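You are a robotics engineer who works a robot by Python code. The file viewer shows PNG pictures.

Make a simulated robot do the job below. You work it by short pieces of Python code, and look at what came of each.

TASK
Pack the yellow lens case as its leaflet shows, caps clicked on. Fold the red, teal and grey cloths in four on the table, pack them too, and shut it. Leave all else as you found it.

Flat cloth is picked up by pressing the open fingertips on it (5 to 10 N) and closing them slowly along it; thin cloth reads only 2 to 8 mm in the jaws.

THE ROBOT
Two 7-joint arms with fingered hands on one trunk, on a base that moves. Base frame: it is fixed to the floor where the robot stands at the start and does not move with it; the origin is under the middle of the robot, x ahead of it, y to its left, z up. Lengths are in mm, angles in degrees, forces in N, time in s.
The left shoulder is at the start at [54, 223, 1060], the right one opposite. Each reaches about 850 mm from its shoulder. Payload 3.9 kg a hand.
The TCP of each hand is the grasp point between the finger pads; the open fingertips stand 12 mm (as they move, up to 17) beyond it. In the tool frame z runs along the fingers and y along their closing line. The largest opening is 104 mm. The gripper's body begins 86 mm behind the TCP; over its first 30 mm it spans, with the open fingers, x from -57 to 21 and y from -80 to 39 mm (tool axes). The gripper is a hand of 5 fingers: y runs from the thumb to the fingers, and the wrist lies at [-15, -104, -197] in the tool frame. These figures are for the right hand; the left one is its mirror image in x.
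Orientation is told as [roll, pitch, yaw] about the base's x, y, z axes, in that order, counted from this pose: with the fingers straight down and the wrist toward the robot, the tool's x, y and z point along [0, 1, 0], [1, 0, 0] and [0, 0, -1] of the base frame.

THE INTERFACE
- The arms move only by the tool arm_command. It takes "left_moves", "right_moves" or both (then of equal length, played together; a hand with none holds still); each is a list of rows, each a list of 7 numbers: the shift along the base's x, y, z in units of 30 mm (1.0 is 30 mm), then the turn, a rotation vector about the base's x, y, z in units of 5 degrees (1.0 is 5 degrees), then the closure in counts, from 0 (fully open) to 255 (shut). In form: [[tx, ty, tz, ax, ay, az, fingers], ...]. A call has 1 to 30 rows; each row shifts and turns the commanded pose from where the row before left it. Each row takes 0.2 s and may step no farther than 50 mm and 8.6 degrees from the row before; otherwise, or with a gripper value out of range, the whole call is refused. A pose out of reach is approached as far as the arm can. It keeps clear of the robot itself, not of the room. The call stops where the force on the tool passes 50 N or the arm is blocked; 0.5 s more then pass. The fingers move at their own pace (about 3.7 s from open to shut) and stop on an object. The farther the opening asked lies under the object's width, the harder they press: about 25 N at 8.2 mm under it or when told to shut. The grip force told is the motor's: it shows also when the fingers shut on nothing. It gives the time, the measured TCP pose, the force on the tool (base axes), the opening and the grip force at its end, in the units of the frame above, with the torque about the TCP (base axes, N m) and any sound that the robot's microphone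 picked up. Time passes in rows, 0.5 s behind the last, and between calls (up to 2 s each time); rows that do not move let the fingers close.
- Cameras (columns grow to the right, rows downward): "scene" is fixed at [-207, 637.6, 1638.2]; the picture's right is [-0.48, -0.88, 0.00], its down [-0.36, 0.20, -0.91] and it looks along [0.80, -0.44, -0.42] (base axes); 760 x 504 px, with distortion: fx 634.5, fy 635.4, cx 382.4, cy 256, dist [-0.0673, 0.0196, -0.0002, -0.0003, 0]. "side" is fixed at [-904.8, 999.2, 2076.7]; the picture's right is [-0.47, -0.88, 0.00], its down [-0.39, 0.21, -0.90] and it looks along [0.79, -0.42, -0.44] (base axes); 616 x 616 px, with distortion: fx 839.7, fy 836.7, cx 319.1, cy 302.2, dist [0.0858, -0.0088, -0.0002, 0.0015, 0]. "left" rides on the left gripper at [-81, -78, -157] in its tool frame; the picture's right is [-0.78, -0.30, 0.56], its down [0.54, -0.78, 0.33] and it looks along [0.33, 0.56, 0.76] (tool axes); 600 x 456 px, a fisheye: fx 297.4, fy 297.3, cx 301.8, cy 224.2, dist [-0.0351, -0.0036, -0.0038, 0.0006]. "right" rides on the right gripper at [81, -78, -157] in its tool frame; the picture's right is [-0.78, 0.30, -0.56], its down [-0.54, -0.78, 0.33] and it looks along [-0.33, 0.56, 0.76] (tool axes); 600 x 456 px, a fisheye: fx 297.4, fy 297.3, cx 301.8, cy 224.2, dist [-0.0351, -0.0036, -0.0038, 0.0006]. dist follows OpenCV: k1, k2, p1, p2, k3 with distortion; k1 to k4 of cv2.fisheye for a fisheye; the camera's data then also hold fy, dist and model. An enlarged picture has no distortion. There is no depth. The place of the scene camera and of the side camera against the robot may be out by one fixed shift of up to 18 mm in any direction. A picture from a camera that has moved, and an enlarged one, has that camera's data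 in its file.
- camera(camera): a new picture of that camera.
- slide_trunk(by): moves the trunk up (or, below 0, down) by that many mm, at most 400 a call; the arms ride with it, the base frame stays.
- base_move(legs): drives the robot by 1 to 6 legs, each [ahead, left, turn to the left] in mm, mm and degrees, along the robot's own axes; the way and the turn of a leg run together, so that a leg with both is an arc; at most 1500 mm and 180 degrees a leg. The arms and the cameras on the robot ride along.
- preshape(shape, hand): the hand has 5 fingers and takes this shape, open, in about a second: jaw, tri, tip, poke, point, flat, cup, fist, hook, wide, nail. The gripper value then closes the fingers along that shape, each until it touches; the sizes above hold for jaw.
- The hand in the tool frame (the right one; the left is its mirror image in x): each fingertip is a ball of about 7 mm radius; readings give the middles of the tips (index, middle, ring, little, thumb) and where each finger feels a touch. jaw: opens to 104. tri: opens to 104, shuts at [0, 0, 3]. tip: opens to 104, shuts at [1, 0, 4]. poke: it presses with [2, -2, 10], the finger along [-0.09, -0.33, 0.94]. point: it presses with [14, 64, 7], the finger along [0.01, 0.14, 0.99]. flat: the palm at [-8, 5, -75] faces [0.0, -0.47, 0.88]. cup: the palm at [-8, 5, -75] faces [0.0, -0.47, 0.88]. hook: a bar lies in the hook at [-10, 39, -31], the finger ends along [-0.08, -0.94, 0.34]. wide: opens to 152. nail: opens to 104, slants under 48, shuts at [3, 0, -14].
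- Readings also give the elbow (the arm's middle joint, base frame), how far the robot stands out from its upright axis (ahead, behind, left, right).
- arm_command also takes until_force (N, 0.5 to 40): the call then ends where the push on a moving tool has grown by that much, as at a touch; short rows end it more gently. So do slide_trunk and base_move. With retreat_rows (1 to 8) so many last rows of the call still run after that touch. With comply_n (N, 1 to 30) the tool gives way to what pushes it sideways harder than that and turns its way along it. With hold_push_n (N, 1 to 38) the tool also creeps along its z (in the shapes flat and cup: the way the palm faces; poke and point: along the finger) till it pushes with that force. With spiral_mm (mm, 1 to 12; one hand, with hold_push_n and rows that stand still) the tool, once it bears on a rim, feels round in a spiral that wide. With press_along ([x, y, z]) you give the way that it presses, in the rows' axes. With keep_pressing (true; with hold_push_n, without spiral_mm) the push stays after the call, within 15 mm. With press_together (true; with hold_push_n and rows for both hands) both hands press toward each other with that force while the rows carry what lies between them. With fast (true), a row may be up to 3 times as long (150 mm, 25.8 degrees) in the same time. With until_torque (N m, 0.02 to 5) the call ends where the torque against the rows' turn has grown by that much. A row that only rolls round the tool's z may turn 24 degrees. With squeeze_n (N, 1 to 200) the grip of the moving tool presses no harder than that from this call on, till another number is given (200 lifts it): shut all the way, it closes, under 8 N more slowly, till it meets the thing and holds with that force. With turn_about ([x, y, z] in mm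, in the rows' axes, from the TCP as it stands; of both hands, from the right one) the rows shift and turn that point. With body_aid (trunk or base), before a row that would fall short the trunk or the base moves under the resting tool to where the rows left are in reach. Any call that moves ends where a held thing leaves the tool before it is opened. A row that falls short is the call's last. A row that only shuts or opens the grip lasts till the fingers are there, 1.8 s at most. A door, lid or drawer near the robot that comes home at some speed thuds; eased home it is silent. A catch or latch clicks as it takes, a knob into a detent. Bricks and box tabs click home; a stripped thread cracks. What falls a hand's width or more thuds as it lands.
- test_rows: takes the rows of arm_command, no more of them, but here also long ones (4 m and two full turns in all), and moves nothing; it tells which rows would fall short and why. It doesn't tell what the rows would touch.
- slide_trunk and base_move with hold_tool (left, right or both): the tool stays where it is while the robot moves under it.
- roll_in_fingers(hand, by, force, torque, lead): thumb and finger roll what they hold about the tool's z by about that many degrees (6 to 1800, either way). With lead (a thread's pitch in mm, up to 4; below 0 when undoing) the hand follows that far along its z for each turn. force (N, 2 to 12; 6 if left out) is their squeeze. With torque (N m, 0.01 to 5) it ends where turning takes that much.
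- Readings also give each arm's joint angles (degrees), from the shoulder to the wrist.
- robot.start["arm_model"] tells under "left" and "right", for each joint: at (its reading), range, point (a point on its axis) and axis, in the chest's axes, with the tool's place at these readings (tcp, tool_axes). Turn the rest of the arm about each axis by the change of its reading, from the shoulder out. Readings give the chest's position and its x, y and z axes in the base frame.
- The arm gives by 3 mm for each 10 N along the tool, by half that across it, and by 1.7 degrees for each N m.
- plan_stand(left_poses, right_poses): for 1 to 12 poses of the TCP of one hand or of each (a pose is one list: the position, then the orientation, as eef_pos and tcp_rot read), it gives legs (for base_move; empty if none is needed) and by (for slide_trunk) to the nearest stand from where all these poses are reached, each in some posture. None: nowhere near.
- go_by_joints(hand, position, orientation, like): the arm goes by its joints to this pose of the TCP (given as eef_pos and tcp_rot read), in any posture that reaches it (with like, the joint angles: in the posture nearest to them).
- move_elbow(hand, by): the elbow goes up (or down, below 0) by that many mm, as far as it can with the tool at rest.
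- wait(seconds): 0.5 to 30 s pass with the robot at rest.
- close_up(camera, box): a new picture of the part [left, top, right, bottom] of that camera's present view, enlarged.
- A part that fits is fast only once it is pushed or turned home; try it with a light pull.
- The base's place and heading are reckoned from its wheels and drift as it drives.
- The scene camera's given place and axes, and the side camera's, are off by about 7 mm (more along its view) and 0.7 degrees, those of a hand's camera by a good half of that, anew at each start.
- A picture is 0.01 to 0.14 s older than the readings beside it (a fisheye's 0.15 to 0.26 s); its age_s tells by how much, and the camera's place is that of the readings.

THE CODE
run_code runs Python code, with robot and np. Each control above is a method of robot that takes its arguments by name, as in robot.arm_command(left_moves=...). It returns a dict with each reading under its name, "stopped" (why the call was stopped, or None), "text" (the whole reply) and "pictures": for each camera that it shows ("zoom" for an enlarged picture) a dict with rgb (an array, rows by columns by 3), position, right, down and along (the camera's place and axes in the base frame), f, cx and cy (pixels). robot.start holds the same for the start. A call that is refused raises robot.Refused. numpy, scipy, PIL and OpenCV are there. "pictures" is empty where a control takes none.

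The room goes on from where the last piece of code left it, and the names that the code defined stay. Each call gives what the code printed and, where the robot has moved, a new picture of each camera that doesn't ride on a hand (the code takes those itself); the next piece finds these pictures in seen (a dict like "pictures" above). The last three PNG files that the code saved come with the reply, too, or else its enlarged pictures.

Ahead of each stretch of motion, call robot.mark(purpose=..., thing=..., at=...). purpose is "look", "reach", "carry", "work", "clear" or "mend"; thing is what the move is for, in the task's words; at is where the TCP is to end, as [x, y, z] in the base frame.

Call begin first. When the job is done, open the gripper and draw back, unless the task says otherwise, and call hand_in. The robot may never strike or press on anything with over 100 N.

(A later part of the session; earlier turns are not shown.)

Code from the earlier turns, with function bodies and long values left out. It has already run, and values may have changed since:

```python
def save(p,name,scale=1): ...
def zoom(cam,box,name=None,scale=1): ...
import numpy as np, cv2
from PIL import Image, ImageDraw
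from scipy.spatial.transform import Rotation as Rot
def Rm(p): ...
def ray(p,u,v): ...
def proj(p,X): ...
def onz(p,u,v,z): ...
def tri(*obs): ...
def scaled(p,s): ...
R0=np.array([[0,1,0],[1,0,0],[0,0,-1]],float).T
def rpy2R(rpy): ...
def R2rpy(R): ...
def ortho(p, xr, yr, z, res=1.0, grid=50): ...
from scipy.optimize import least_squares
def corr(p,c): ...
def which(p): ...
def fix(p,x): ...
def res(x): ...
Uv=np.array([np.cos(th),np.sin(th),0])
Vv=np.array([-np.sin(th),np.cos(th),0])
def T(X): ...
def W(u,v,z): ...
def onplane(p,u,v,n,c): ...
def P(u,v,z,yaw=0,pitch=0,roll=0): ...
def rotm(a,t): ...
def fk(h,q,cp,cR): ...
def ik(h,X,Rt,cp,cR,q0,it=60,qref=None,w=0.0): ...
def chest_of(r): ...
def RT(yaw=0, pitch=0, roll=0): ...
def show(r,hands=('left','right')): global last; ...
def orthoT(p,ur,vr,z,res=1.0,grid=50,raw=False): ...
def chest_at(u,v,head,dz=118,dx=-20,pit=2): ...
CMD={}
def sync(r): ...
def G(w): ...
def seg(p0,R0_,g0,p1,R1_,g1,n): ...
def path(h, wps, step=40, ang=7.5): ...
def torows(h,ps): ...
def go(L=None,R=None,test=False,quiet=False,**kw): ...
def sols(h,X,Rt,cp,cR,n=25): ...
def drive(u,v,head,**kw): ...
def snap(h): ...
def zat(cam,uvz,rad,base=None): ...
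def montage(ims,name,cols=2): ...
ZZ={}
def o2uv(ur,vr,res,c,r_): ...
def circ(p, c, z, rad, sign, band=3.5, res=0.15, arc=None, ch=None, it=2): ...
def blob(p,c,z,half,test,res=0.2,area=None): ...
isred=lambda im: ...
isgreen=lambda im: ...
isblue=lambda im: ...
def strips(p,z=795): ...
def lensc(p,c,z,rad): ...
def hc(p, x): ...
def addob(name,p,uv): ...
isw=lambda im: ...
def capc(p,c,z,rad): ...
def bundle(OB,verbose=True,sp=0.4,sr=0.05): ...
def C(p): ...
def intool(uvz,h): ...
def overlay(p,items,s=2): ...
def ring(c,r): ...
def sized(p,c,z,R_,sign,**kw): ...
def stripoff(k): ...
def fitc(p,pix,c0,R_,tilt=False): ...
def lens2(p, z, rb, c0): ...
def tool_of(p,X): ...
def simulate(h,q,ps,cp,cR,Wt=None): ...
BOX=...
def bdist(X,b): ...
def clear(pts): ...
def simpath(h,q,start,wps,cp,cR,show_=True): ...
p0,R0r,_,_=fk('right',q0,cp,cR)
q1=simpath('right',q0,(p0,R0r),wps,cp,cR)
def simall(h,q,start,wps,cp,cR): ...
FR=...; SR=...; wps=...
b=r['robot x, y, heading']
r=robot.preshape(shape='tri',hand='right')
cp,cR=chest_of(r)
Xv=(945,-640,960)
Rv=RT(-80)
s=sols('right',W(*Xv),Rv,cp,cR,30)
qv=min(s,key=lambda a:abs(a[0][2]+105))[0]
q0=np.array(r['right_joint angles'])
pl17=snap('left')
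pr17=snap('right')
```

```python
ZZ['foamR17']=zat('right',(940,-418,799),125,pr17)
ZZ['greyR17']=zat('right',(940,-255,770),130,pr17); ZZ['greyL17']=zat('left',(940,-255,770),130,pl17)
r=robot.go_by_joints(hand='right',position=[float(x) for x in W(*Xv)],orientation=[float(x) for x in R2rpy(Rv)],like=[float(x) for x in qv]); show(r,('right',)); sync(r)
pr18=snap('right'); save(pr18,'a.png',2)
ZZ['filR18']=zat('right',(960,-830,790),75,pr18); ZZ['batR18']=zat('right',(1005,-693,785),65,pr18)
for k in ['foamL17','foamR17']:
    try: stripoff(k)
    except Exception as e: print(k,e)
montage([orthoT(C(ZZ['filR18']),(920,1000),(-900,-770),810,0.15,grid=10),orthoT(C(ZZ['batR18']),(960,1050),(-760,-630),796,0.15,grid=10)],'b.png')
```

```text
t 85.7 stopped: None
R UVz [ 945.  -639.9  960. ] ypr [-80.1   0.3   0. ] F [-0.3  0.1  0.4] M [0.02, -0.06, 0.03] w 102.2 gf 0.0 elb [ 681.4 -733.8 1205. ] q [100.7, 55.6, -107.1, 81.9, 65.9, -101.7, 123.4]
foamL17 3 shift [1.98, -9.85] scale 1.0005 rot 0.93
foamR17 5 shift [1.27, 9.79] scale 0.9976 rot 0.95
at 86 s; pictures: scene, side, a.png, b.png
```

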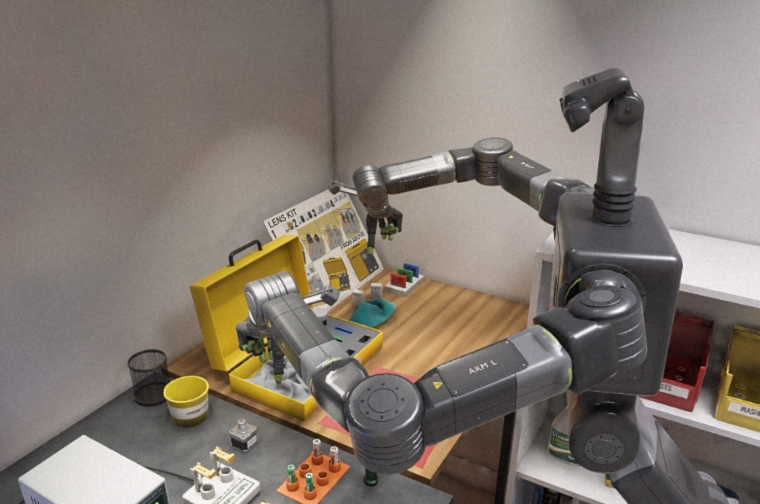

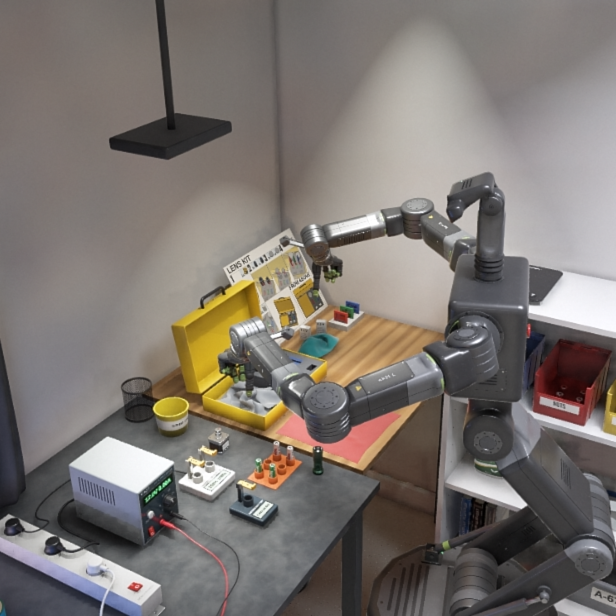

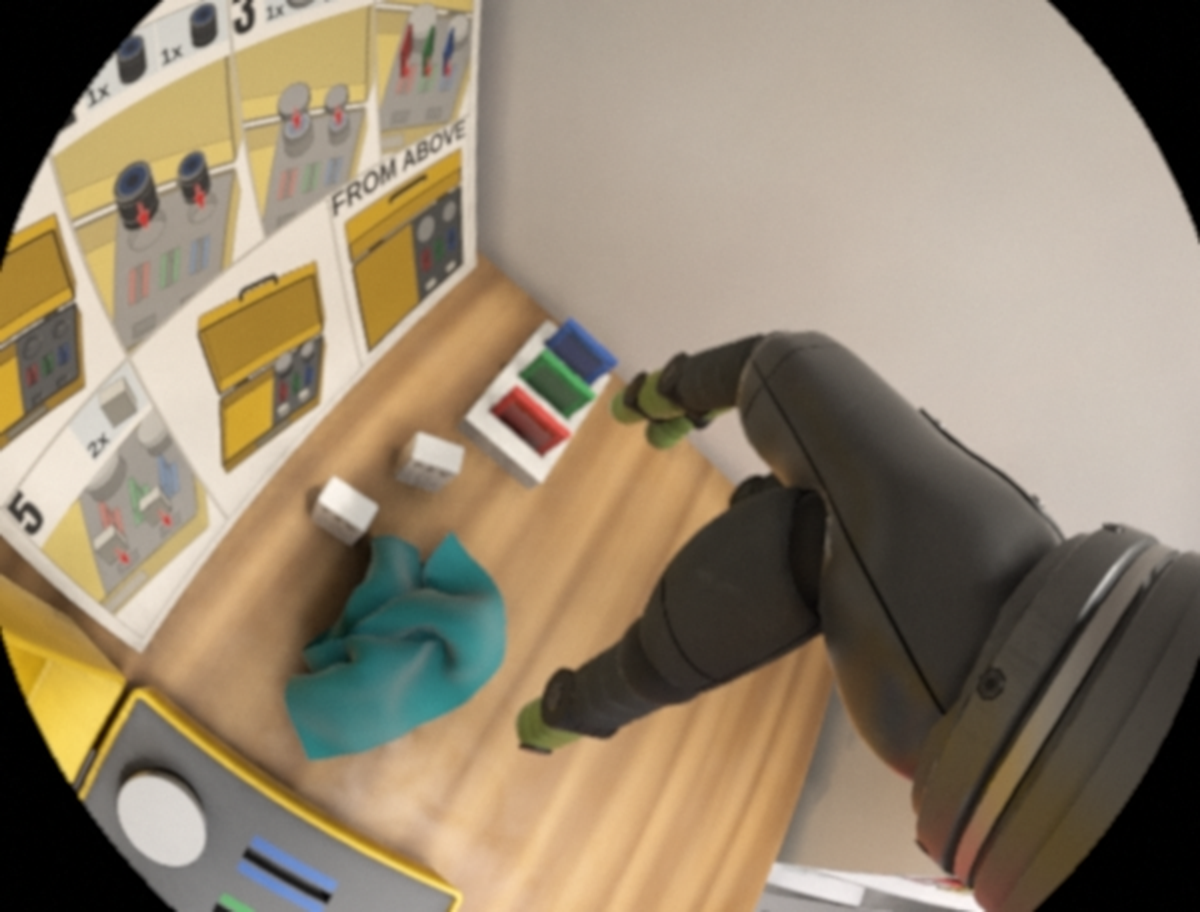

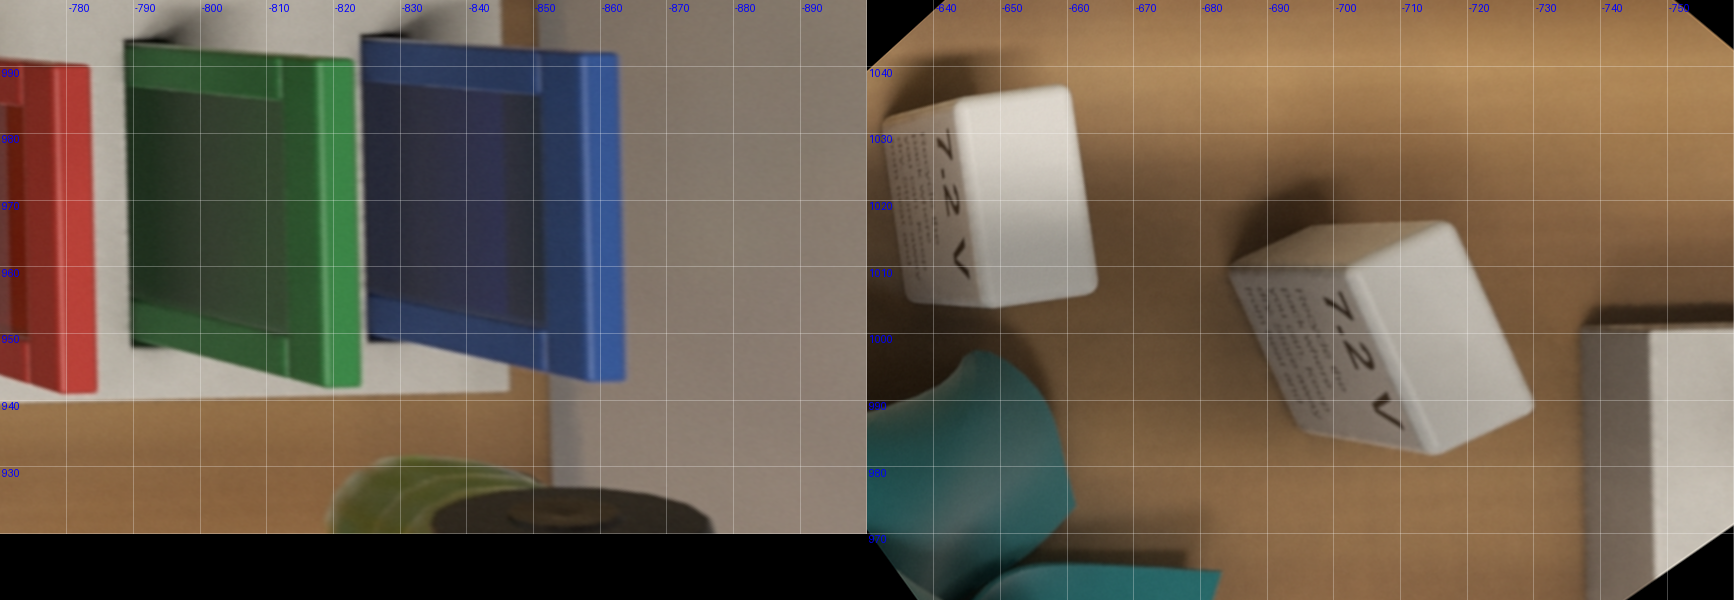

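```python
open('frame.py','w').write('''
def setframe(th_,O_):
    global TH,O,Uv,Vv
    TH=th_; O=np.array(O_,float); a=np.radians(TH); Uv=np.array([np.cos(a),np.sin(a),0]); Vv=np.array([-np.sin(a),np.cos(a),0])
def Wd(u,v,z): return u*Uv+v*Vv+np.array([0,0,z])
def Td(X): X=np.array(X,float); return np.array([X@Uv,X@Vv,X[2]])
def W(u,v,z): return Wd(u,v,z)+O
def T(X): return Td(np.array(X,float)-O)
def reanchor(at,shift,rot):
    X=W(at[0]+shift[0],at[1]+shift[1],0); setframe(TH+rot,[0,0,0]); setframe(TH,X-Wd(at[0],at[1],0))
def RT(yaw=0,pitch=0,roll=0):
    return rotm([0,0,1],np.radians(TH+yaw))@rotm([0,1,0],np.radians(pitch))@rotm([1,0,0],np.radians(roll))@R0
def show(r,hands=('left','right')):
    global last
    last=r
    print('t',r.get('time'),'stopped:',(r.get('stopped') or '')[:90])
    for h in hands:
        if h+'_eef_pos' in r:
            R=rpy2R(r[h+'_tcp_rot']); Rr=rotm([0,0,1],-np.radians(TH))@R@R0.T
            print(h[0].upper(),'UVz',T(r[h+'_eef_pos']),'ypr',Rot.from_matrix(Rr).as_euler('xyz',degrees=True)[::-1],'F',Td(r[h+'_ft_force']),'w',r[h+'_grip_width'],'gf',r[h+'_grip_force'],'elb',T(r[h+'_elbow']).round(),'q',np.round(r[h+'_joint angles']))
    known=('time','left_','right_','trunk','robot x','stands','chest','left joints','right joints','stopped')
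    for l in r['text'].split('\\n'):
        if not l.startswith(known) or 'touch' in l: print('  >',l)
def orthoT(p,ur,vr,z,res=1.0,grid=50,raw=False):
    us=np.arange(ur[1],ur[0],-res); vs=np.arange(vr[1],vr[0],-res)
    A,B=np.meshgrid(us,vs,indexing='ij'); X=A[...,None]*Uv+B[...,None]*Vv+np.array([0,0,z])+O
    uv=proj(p,X).astype(np.float32)
    im=cv2.remap(p['rgb'],uv[...,0],uv[...,1],cv2.INTER_CUBIC)
    if raw: return im
    im=Image.fromarray(im)
    if grid:
        d=ImageDraw.Draw(im,'RGBA')
        for x in np.arange(np.ceil(ur[0]/grid)*grid,ur[1],grid):
            r_=(ur[1]-x)/res; d.line([(0,r_),(im.width,r_)],fill=(255,255,255,70)); d.text((2,r_),str(int(x)),fill=(0,0,255,255))
        for y in np.arange(np.ceil(vr[0]/grid)*grid,vr[1],grid):
            c=(vr[1]-y)/res; d.line([(c,0),(c,im.height)],fill=(255,255,255,70)); d.text((c+2,2),str(int(y)),fill=(0,0,255,255))
    return im
def drive(u,v,head,**kw):
    x,y,h=last['robot x, y, heading']; a=np.radians(TH+head-h)
    d=rotm([0,0,1],-np.radians(h))[:2,:2]@(W(u,v,0)[:2]-[x,y])
    M=np.array([[np.sin(a),-(1-np.cos(a))],[1-np.cos(a),np.sin(a)]])/a if abs(a)>1e-4 else np.eye(2)
    leg=np.linalg.solve(M,d)
    r=robot.base_move(legs=[[float(leg[0]),float(leg[1]),float(np.degrees(a))]],**kw); show(r); sync(r)
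    b=r['robot x, y, heading']; print('base',T([b[0],b[1],0])[:2],b[2]-TH); return r
def chest_at(u,v,head,dz=118,dx=-20,pit=2):
    Rz=rotm([0,0,1],np.radians(TH+head)); return W(u,v,0)+Rz@np.array([dx,0,1065+dz]), Rz@rotm([0,1,0],np.radians(pit))
''')
exec(open('frame.py').read())
s_=open('mv.py').read().replace("p+W(*w['d'])","p+Wd(*w['d'])").replace("CMD={}\n",""); open('mv.py','w').write(s_); exec(s_)
s_=open('feat.py').read().replace("np.array([0,0,z])).astype","np.array([0,0,z])+O).astype"); open('feat.py','w').write(s_); exec(s_)
setframe(31,[0,0,0]); reanchor((950,-600),(3.2,9.7),0.9); print(TH,O)
stripoff('foamL17'); stripoff('foamR17')
sync(last)
go(R=[dict(p=(959,-789,850),R=RT(-89.6),g=G(22),step=22),dict(n=6)])
print(last['right_fingertips'])
pr19=snap('right'); save(pr19,'a.png',1.5)
ZZ['filR19']=zat('right',(960,-815,800),65,pr19); save(ZZ['filR19'],'b.png',1.5)
orthoT(C(ZZ['filR19']),(920,1000),(-890,-760),810,0.15,grid=10).save('c.png')
```

```text
31.9 [-2.5 -7.7  0. ]
foamL17 6 shift [1.21, -0.26] scale 1.0006 rot 0.06
foamR17 5 shift [1.08, 0.36] scale 0.9976 rot 0.03
t 88.8 stopped: 
R UVz [ 958.7 -789.6  850.1] ypr [-89.5  -0.4  -0.2] F [0.2 0.3 0.5] w 21.7 gf 0.0 elb [ 667. -751. 1158.] q [  86.   58. -109.   59.   64.  -83.  117.]
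[[7.6, 18.5, 3.4], [-8.9, 18.0, 4.4], [-25.2, -7.2, -54.8], [-36.9, -8.0, -61.0], [0.0, -18.4, 2.8]]
at 89 s; pictures: scene, side, a.png, b.png, c.png
```

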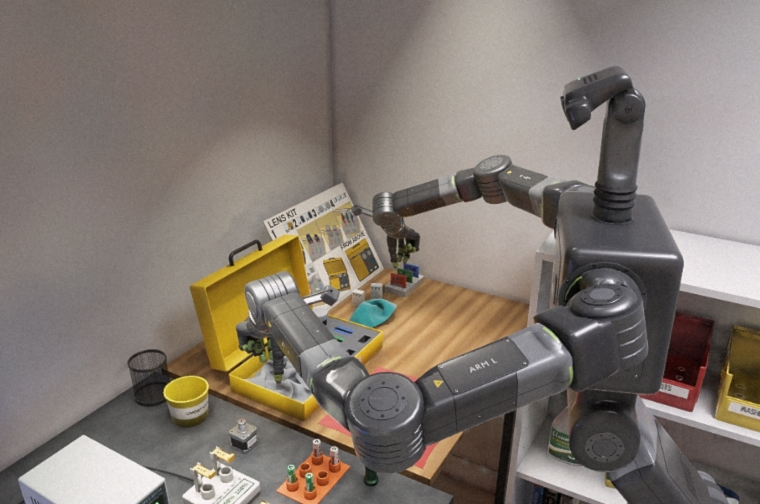

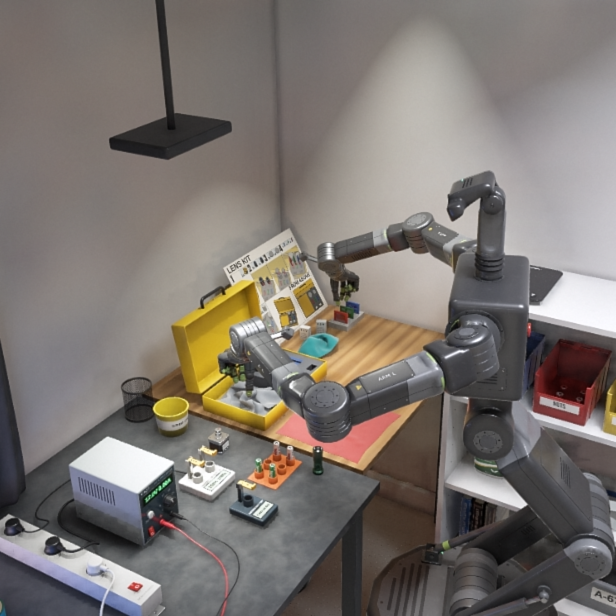

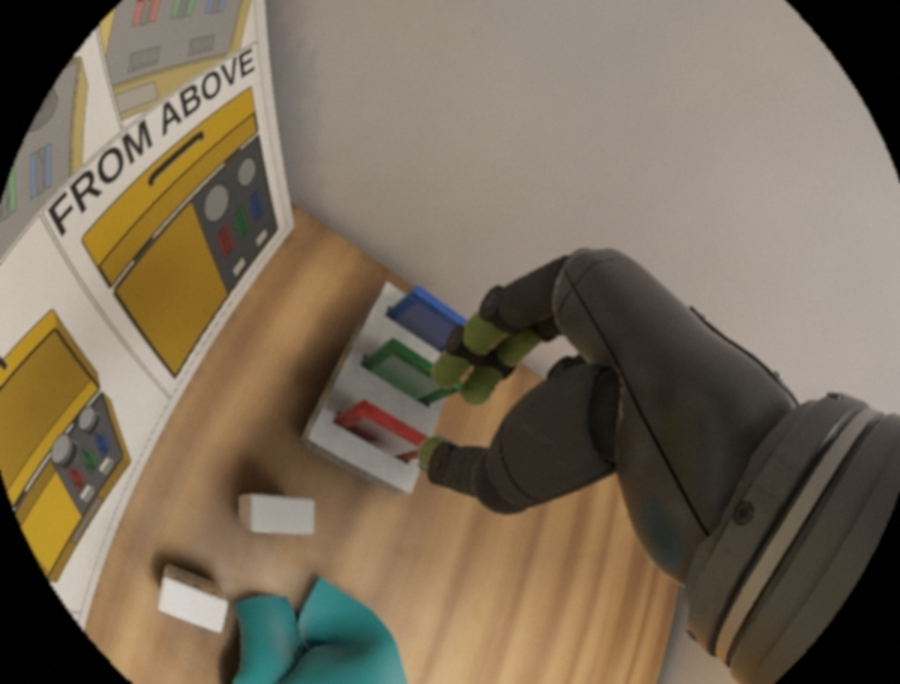

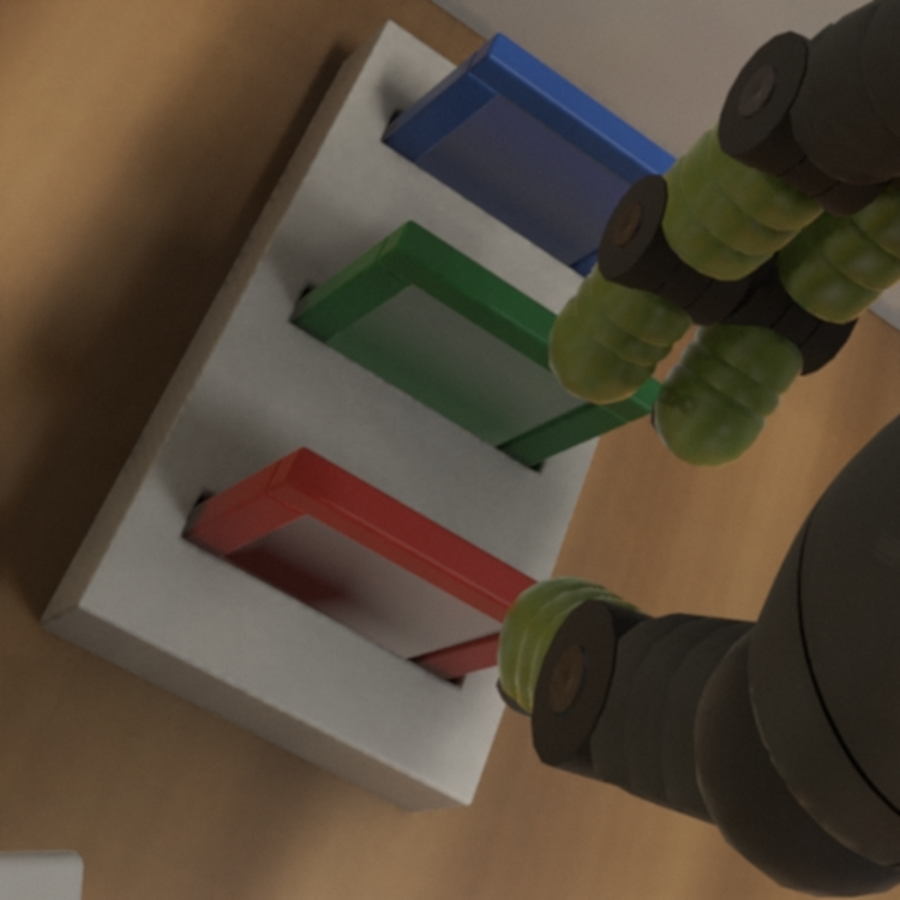

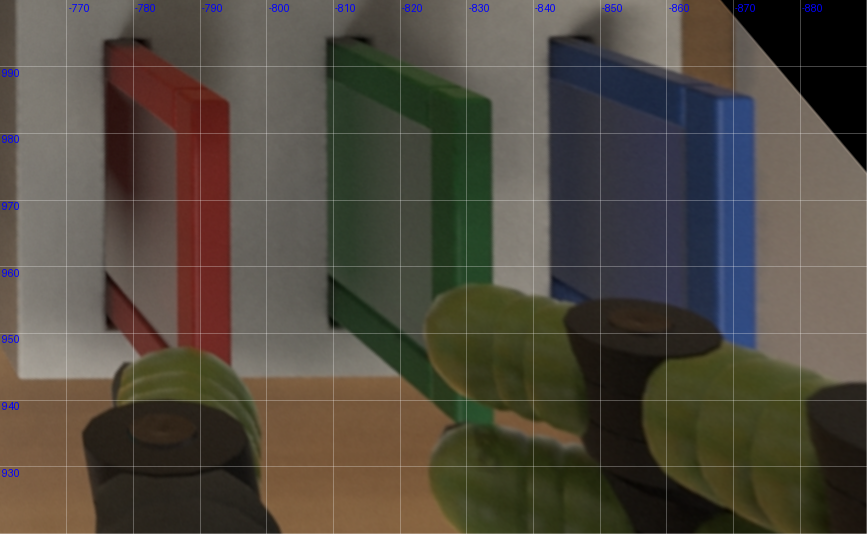

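```python
sync(last)
go(R=[dict(p=(960.3,-791,822),R=RT(-89.7),g=G(17),n=2),dict(p=(960.3,-791.2,801),n=3)],quiet=True)
show(last,('right',))
go(R=[dict(g=255,n=1)],squeeze_n=8); print(last['right_fingertips'])
ZZ['gR20']=zat('right',(960,-791,790),55); save(ZZ['gR20'],'a.png',1.5)
```

```text
t 90.3 stopped: 
R UVz [ 960.3 -790.8  800.7] ypr [-89.5  -0.1   0.2] F [0.1 0.  0.1] w 17.8 gf 0.2 elb [ 675. -736. 1133.] q [  79.   55. -108.   53.   65.  -77.  118.]
t 92.1 stopped: 
R UVz [ 960.3 -791.1  800.9] ypr [-89.6  -0.2   0.2] F [ 0.  -0.1  0.4] w 2.8 gf 7.9 elb [ 675. -736. 1133.] q [  79.   55. -108.   53.   65.  -77.  118.]
  > right_touch: [[8.6, 1.6, 3.7], [-8.9, 2.6, 2.6], -, -, [0.5, -2.7, 2.9]]
[[8.6, 7.2, 3.9], [-9.6, 9.1, 3.0], [-25.3, -7.6, -60.6], [-36.4, -8.3, -66.9], [0.0, -8.4, 3.2]]
at 92 s; pictures: scene, side, a.png
```

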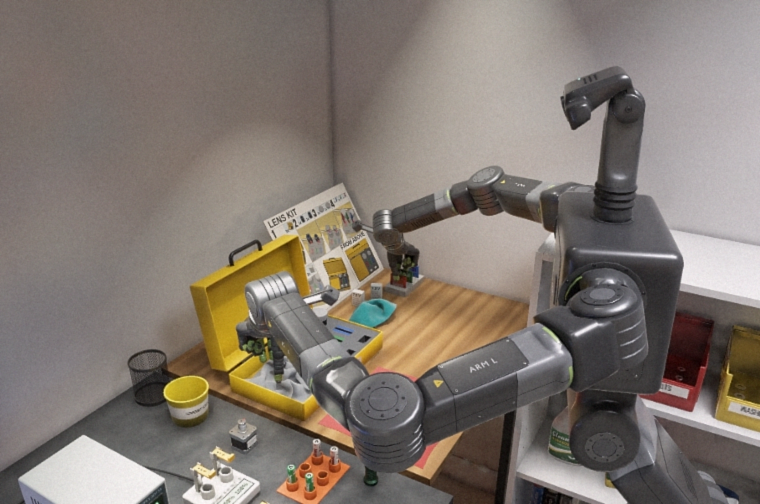

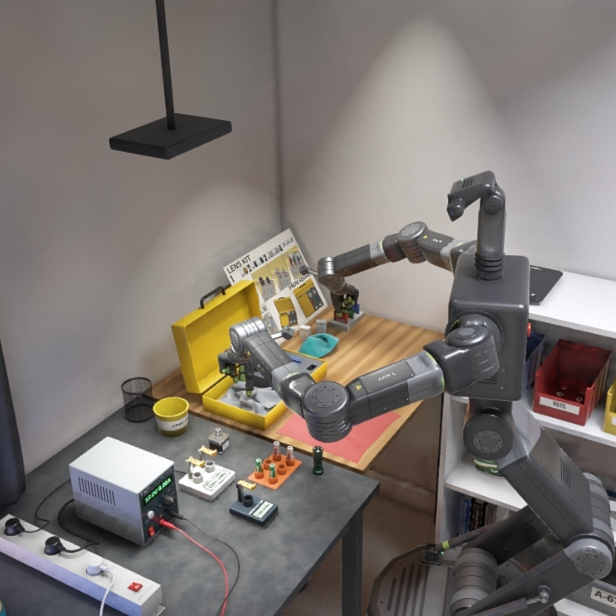

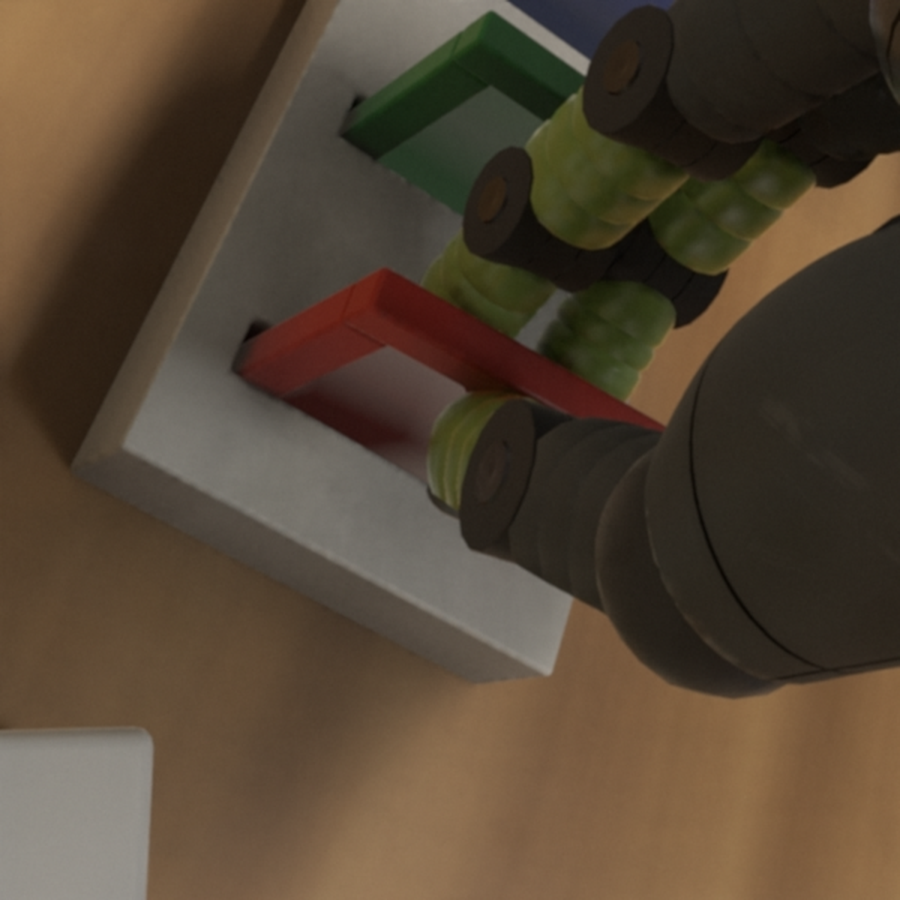

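```python
sync(last)
robot.mark(purpose='carry',thing='red filter',at=list(W(933.4,-374.8,822)))
go(R=[dict(d=(0,0,24),step=8),dict(d=(0,0,30),step=30),dict(p=(935,-560,870),R=RT(-89.3)),dict(p=(933.4,-400,868),R=RT(-89.1)),dict(p=(933.4,-374.8,856),step=20)])
ZZ['hR21']=zat('right',(933,-375,825),60); ZZ['foamR21']=zat('right',(934,-420,799),85); ZZ['hL21']=zat('left',(933,-375,825),55)
save(ZZ['hR21'],'a.png',2); save(ZZ['hL21'],'b.png',2)
```

```text
t 96.6 stopped: 
R UVz [ 934.1 -374.3  856.1] ypr [-89.1   0.3   0.1] F [-0.1  0.1  0. ] w 2.8 gf 8.2 elb [ 725. -495. 1135.] q [  84.   11. -103.   46.   73. -104.  143.]
  > right_touch: [[7.5, 2.0, 4.6], [-10.0, 3.6, 3.4], -, -, [-0.3, -3.3, 3.4]]
at 97 s; pictures: scene, side, a.png, b.png
```

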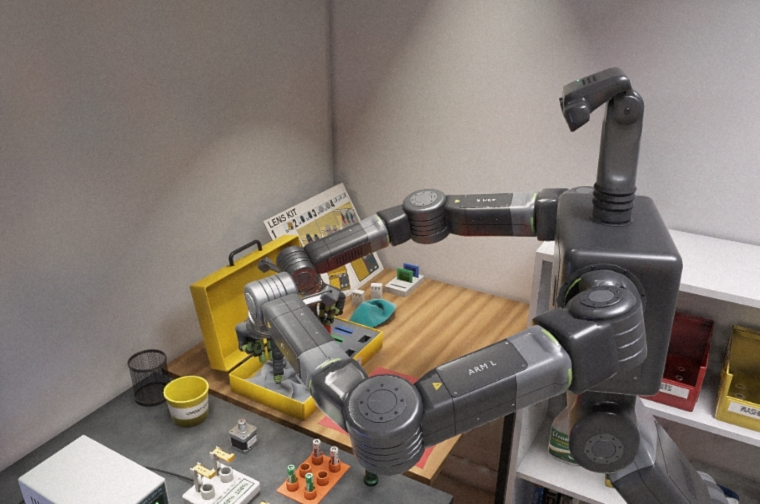

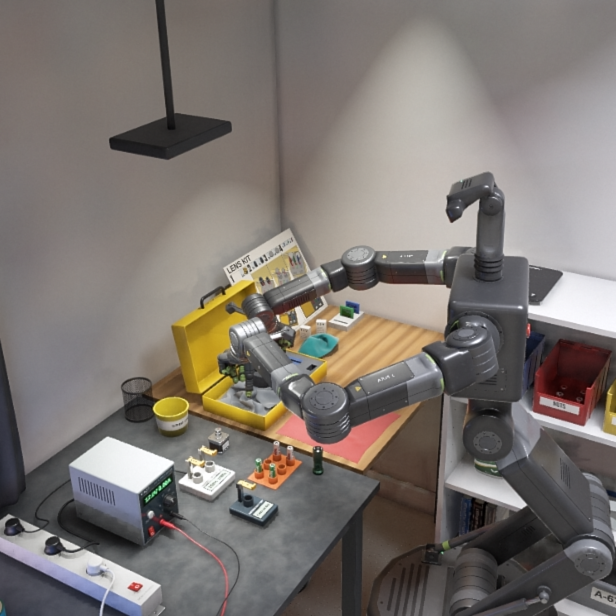

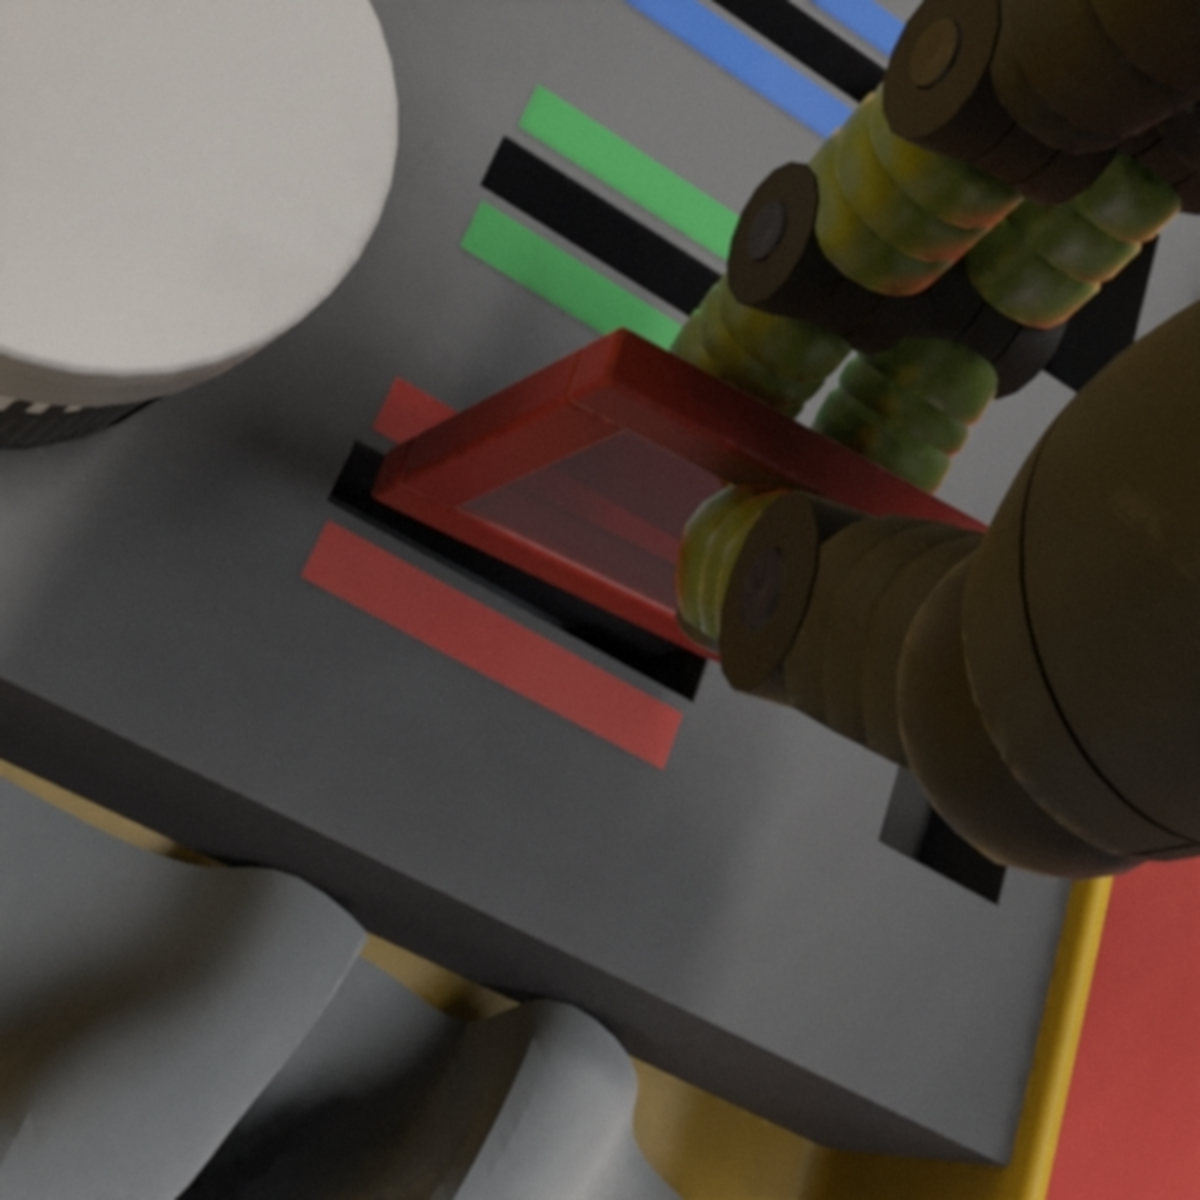

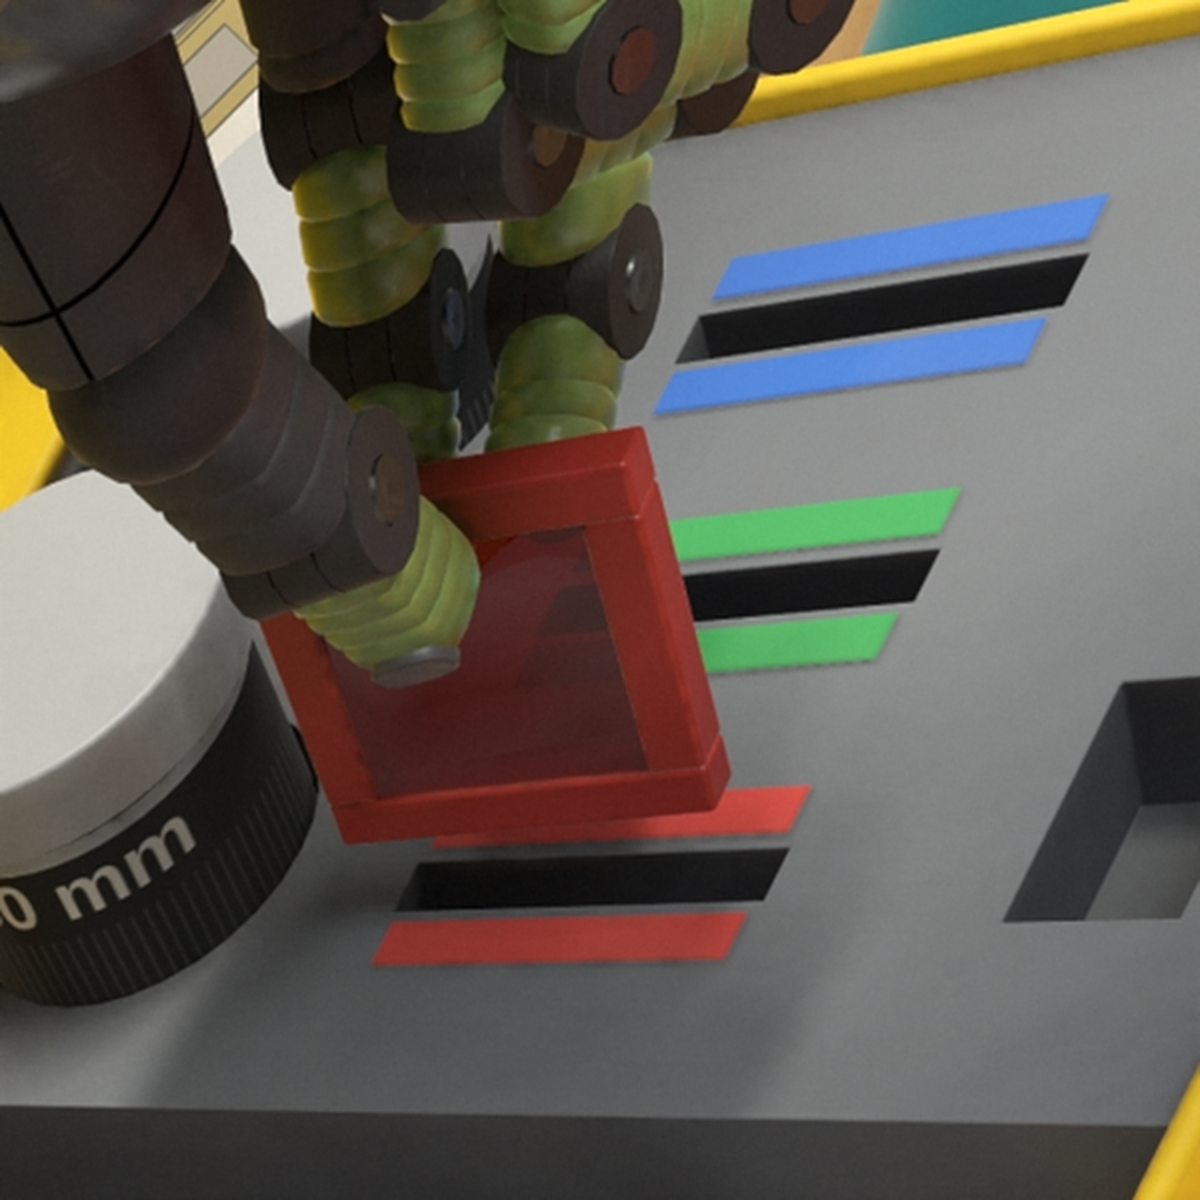

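```python
CY=0.9
SL={'r':(933.4,-374.8),'g':(934.1,-419.85),'b':(934.8,-464.9),'p1':None,'p2':None}
def casept(c,du,dv,z=797.7):
    a=np.radians(CY); return np.array([c[0]+du*np.cos(a)-dv*np.sin(a),c[1]+du*np.sin(a)+dv*np.cos(a),z])
def slotc(k,f,l): return casept(SL[k],26*f,4*l)
def register(p,pairs):
    def f(x):
        q=corr(p,x); sc=np.linalg.norm(W(*pairs[0][0])-q['position'])/q['f']
        return np.r_[np.concatenate([(proj(q,W(*X))-uv)*sc/0.15 for X,uv in pairs]),x[:3]/1.2,x[3:]/0.3]
    s=least_squares(f,np.zeros(6)); print('reg',s.x.round(2).tolist(),'max res mm',(np.abs(s.fun[:-6]).max()*0.15).round(2)); return corr(p,s.x)
def boxR(x): return rotm([0,0,1],np.radians(x[3]))@rotm([0,1,0],np.radians(x[4]))@rotm([1,0,0],np.radians(x[5]))
def boxpt(x,dim,k): return x[:3]+boxR(x)@(np.array(k)*np.array([dim[0]/2,dim[1]/2,dim[2]]))   # origin: middle of the bottom
def fitbox(obs,x0,dim,freeH=False,prior=(5,5,3,4,3,4)):
    def f(y):
        x=y[:6]; d=(dim[0],dim[1],y[6]); out=[]
        for p,k,uv in obs:
            sc=np.linalg.norm(W(*x[:3])-p['position'])/p['f']
            if np.ndim(k)==1: out+=list((proj(p,W(*boxpt(x,d,k)))-uv)*sc/0.2)
            else:
                a=proj(p,W(*boxpt(x,d,k[0]))); b=proj(p,W(*boxpt(x,d,k[1]))); t=(b-a)/np.linalg.norm(b-a); e=np.array(uv)-a; out.append((t[0]*e[1]-t[1]*e[0])*sc/0.2)
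        return np.r_[out,(x-x0)/np.array(prior),(y[6]-dim[2])/(5 if freeH else 0.01)]
    s=least_squares(f,np.r_[x0,dim[2]],loss='soft_l1'); cov=np.linalg.inv(s.jac.T@s.jac)
    print('box bottom centre',s.x[:3],'yaw,aboutV,aboutU',s.x[3:6],'H',s.x[6].round(1),'sd',np.sqrt(np.diag(cov))[:6].round(2).tolist(),'max res',(np.abs(s.fun[:-7]).max()*0.2).round(2)); return s.x[:6],(dim[0],dim[1],s.x[6])
def boxlines(x,d,col='cyan'):
    c=lambda *k:boxpt(x,d,k); L=[[c(1,1,z),c(1,-1,z),c(-1,-1,z),c(-1,1,z),c(1,1,z)] for z in (0,1)]+[[c(a,b,0),c(a,b,1)] for a in(1,-1) for b in(1,-1)]
    return [(l,col) for l in L]
a=register(scaled(C(ZZ['hR21']),2),[(slotc('r',1,1),(328,498)),(slotc('r',1,-1),(356,440)),(slotc('r',-1,1),(693,701)),(slotc('g',1,1),(481,184)),(slotc('g',1,-1),(504,135))])
b=register(scaled(C(ZZ['hL21']),2),[(slotc('r',1,1),(394,911)),(slotc('r',1,-1),(421,863)),(slotc('r',-1,1),(764,899)),(slotc('r',-1,-1),(790,848)),(slotc('b',1,1),(675,363)),(slotc('b',1,-1),(700,316)),(slotc('b',-1,1),(1063,304)),(slotc('b',-1,-1),(1089,253)),(slotc('g',-1,1),(915,600)),(slotc('g',-1,-1),(940,549))])
obs=[(a,(1,1,0),(372,494)),(a,(1,-1,1),(621,326)),(a,((1,-1,1),(-1,-1,1)),(987,527)),(a,((1,1,0),(-1,1,0)),(712,658)),(a,((1,-1,0),(1,-1,1)),(390,452)),
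(b,(1,1,0),(344,844)),(b,(-1,1,0),(714,809)),(b,(-1,-1,0),(732,777)),(b,(-1,-1,1),(641,425)),(b,((1,-1,1),(-1,-1,1)),(420,463)),(b,((1,1,0),(1,1,1)),(262,622))]
x,dF=fitbox(obs,np.array([933.4,-374.8,812,1,0,0]),(50,6,54),freeH=True)
overlay(a,boxlines(x,dF),1).save('a.png'); overlay(b,boxlines(x,dF),1).save('b.png')
```

```text
reg [-0.39, 2.49, 1.24, 0.23, -0.08, 0.03] max res mm 0.26
reg [-0.97, -0.54, 1.03, 0.1, 0.03, -0.02] max res mm 0.21
box bottom centre [ 934.7 -371.6  814.2] yaw,aboutV,aboutU [ 3.7 -0.6  1.2] H 49.2 sd [0.22, 0.33, 0.32, 0.34, 0.28, 0.53] max res 1.01
at 97 s; pictures: a.png, b.png
```

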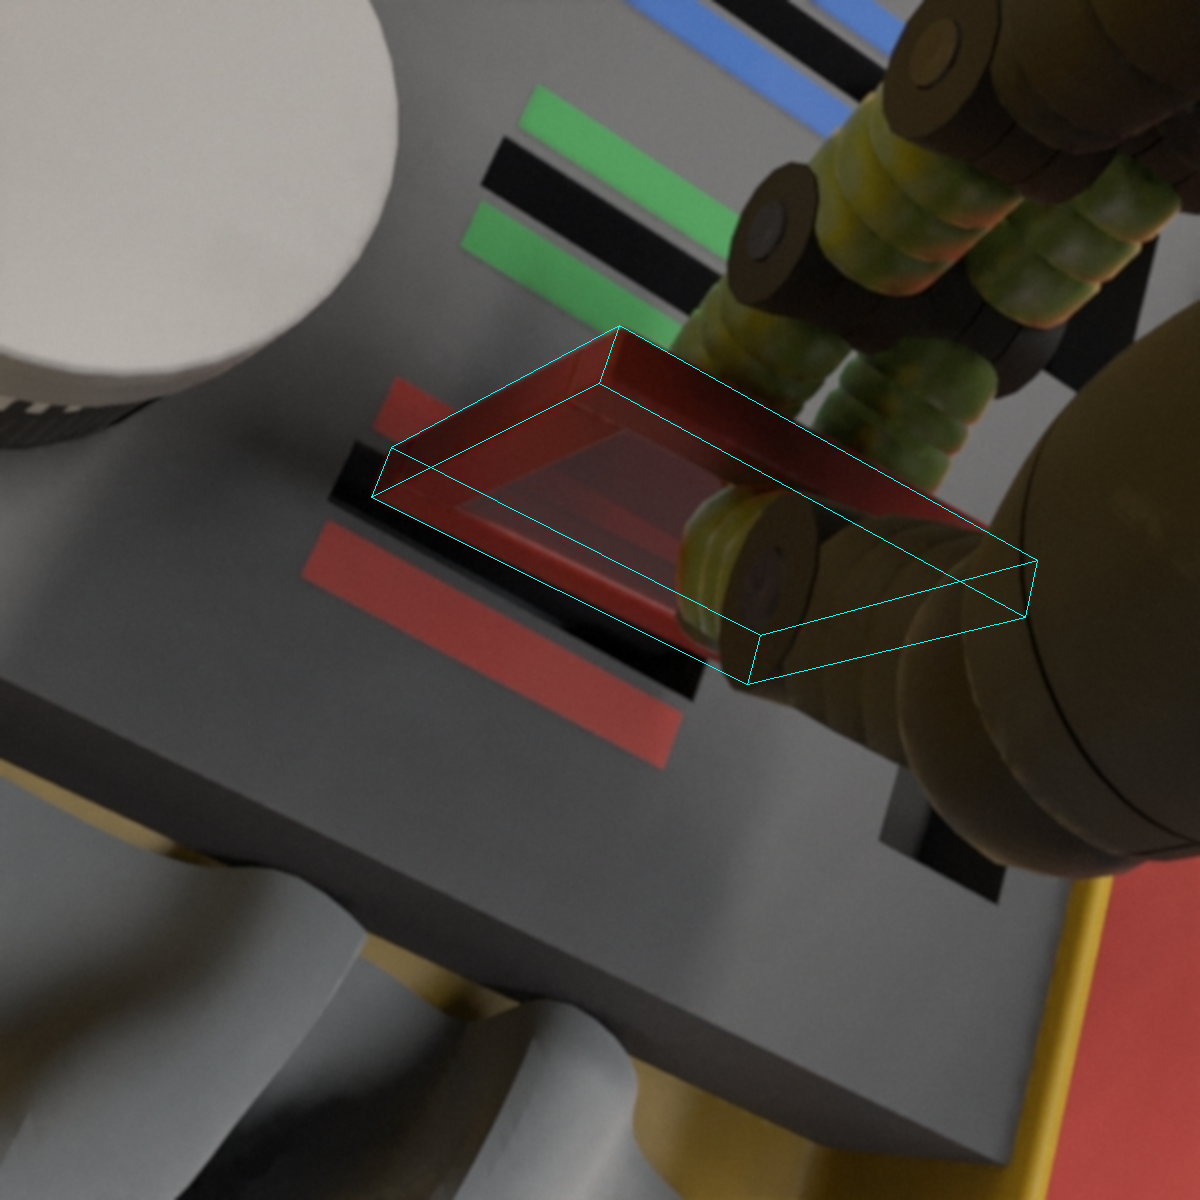

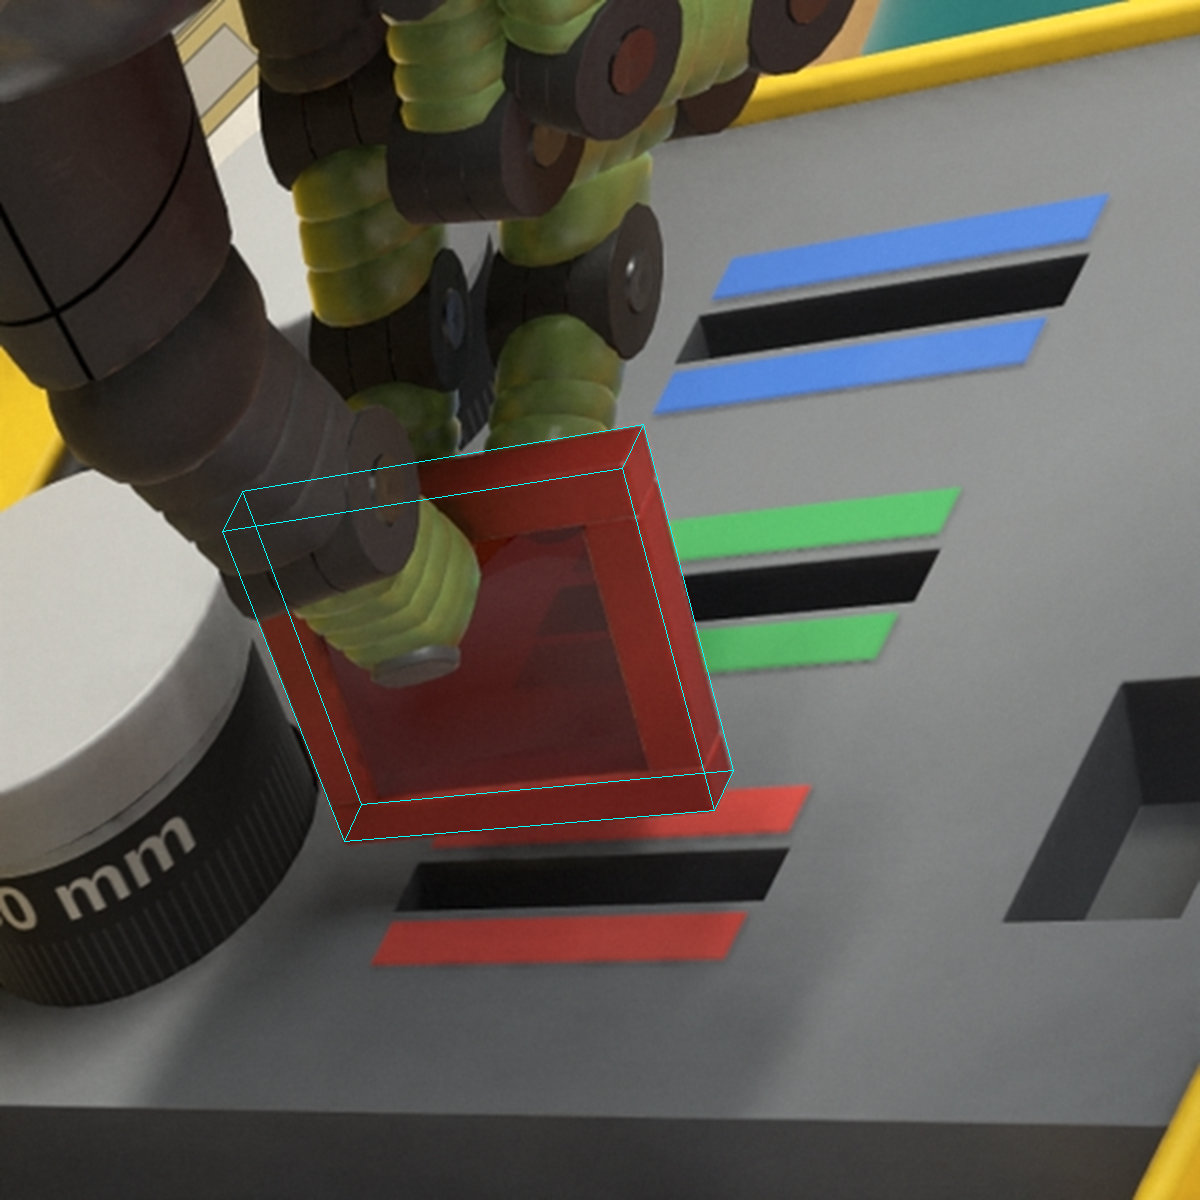

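```python
for t_ in (6,5.5,5):
    x,dF=fitbox(obs,np.array([933.4,-374.8,812,1,0,0]),(50,t_,50),freeH=True)
r=robot.camera(camera='right'); print(r['text'][:200])
print(CMD['right']['g'],T(last['right_eef_pos']))
```

```text
box bottom centre [ 934.7 -371.6  814.2] yaw,aboutV,aboutU [ 3.7 -0.6  1.3] H 49.1 sd [0.22, 0.33, 0.31, 0.34, 0.28, 0.53] max res 1.01
box bottom centre [ 934.7 -371.6  814. ] yaw,aboutV,aboutU [ 3.7 -0.7  1.6] H 49.3 sd [0.17, 0.24, 0.3, 0.35, 0.26, 0.42] max res 0.79
box bottom centre [ 934.8 -371.6  813.8] yaw,aboutV,aboutU [ 3.9 -0.8  1.8] H 49.6 sd [0.16, 0.18, 0.29, 0.35, 0.25, 0.32] max res 0.55
taken
255 [ 934.1 -374.3  856.1]
at 97 s; pictures: none, as the robot has not moved
```

```python
def aligned(h,x,tgt,yaw):
    Rz=rotm([0,0,1],np.radians(TH)); dR=Rz@rotm([0,0,1],np.radians(yaw))@boxR(x).T@Rz.T
    p=np.array(last[h+'_eef_pos']); R=rpy2R(last[h+'_tcp_rot'])
    return T(W(*tgt)+dR@(p-W(*x[:3]))),dR@R
sync(last)
pn,Rn=aligned('right',x,(*SL['r'],804),CY); print(pn)
go(R=[dict(p=tuple(pn),R=Rn,n=3),dict(d=(0,0,-28),step=4)],until_force=3)
montage([zat('right',(933,-375,810),55)['rgb'],zat('left',(933,-375,810),50)['rgb']],'a.png')
```

```text
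[ 933.  -376.2  846.4]
t 98.5 stopped: stopped in row 7 (right hand): the force on the tool changed by as much as was asked; the 
R UVz [ 933.3 -376.   840.5] ypr [-92.1  -1.5  -0.6] F [ 0.2 -0.   1.1] w 2.8 gf 8.0 elb [ 718. -475. 1121.] q [  82.    7. -103.   38.   72. -104.  142.]
  > right_touch: [[8.0, 2.4, 4.2], [-9.1, 3.1, 2.8], -, -, [0.6, -3.7, 3.2]]
at 98 s; pictures: scene, side, a.png
```

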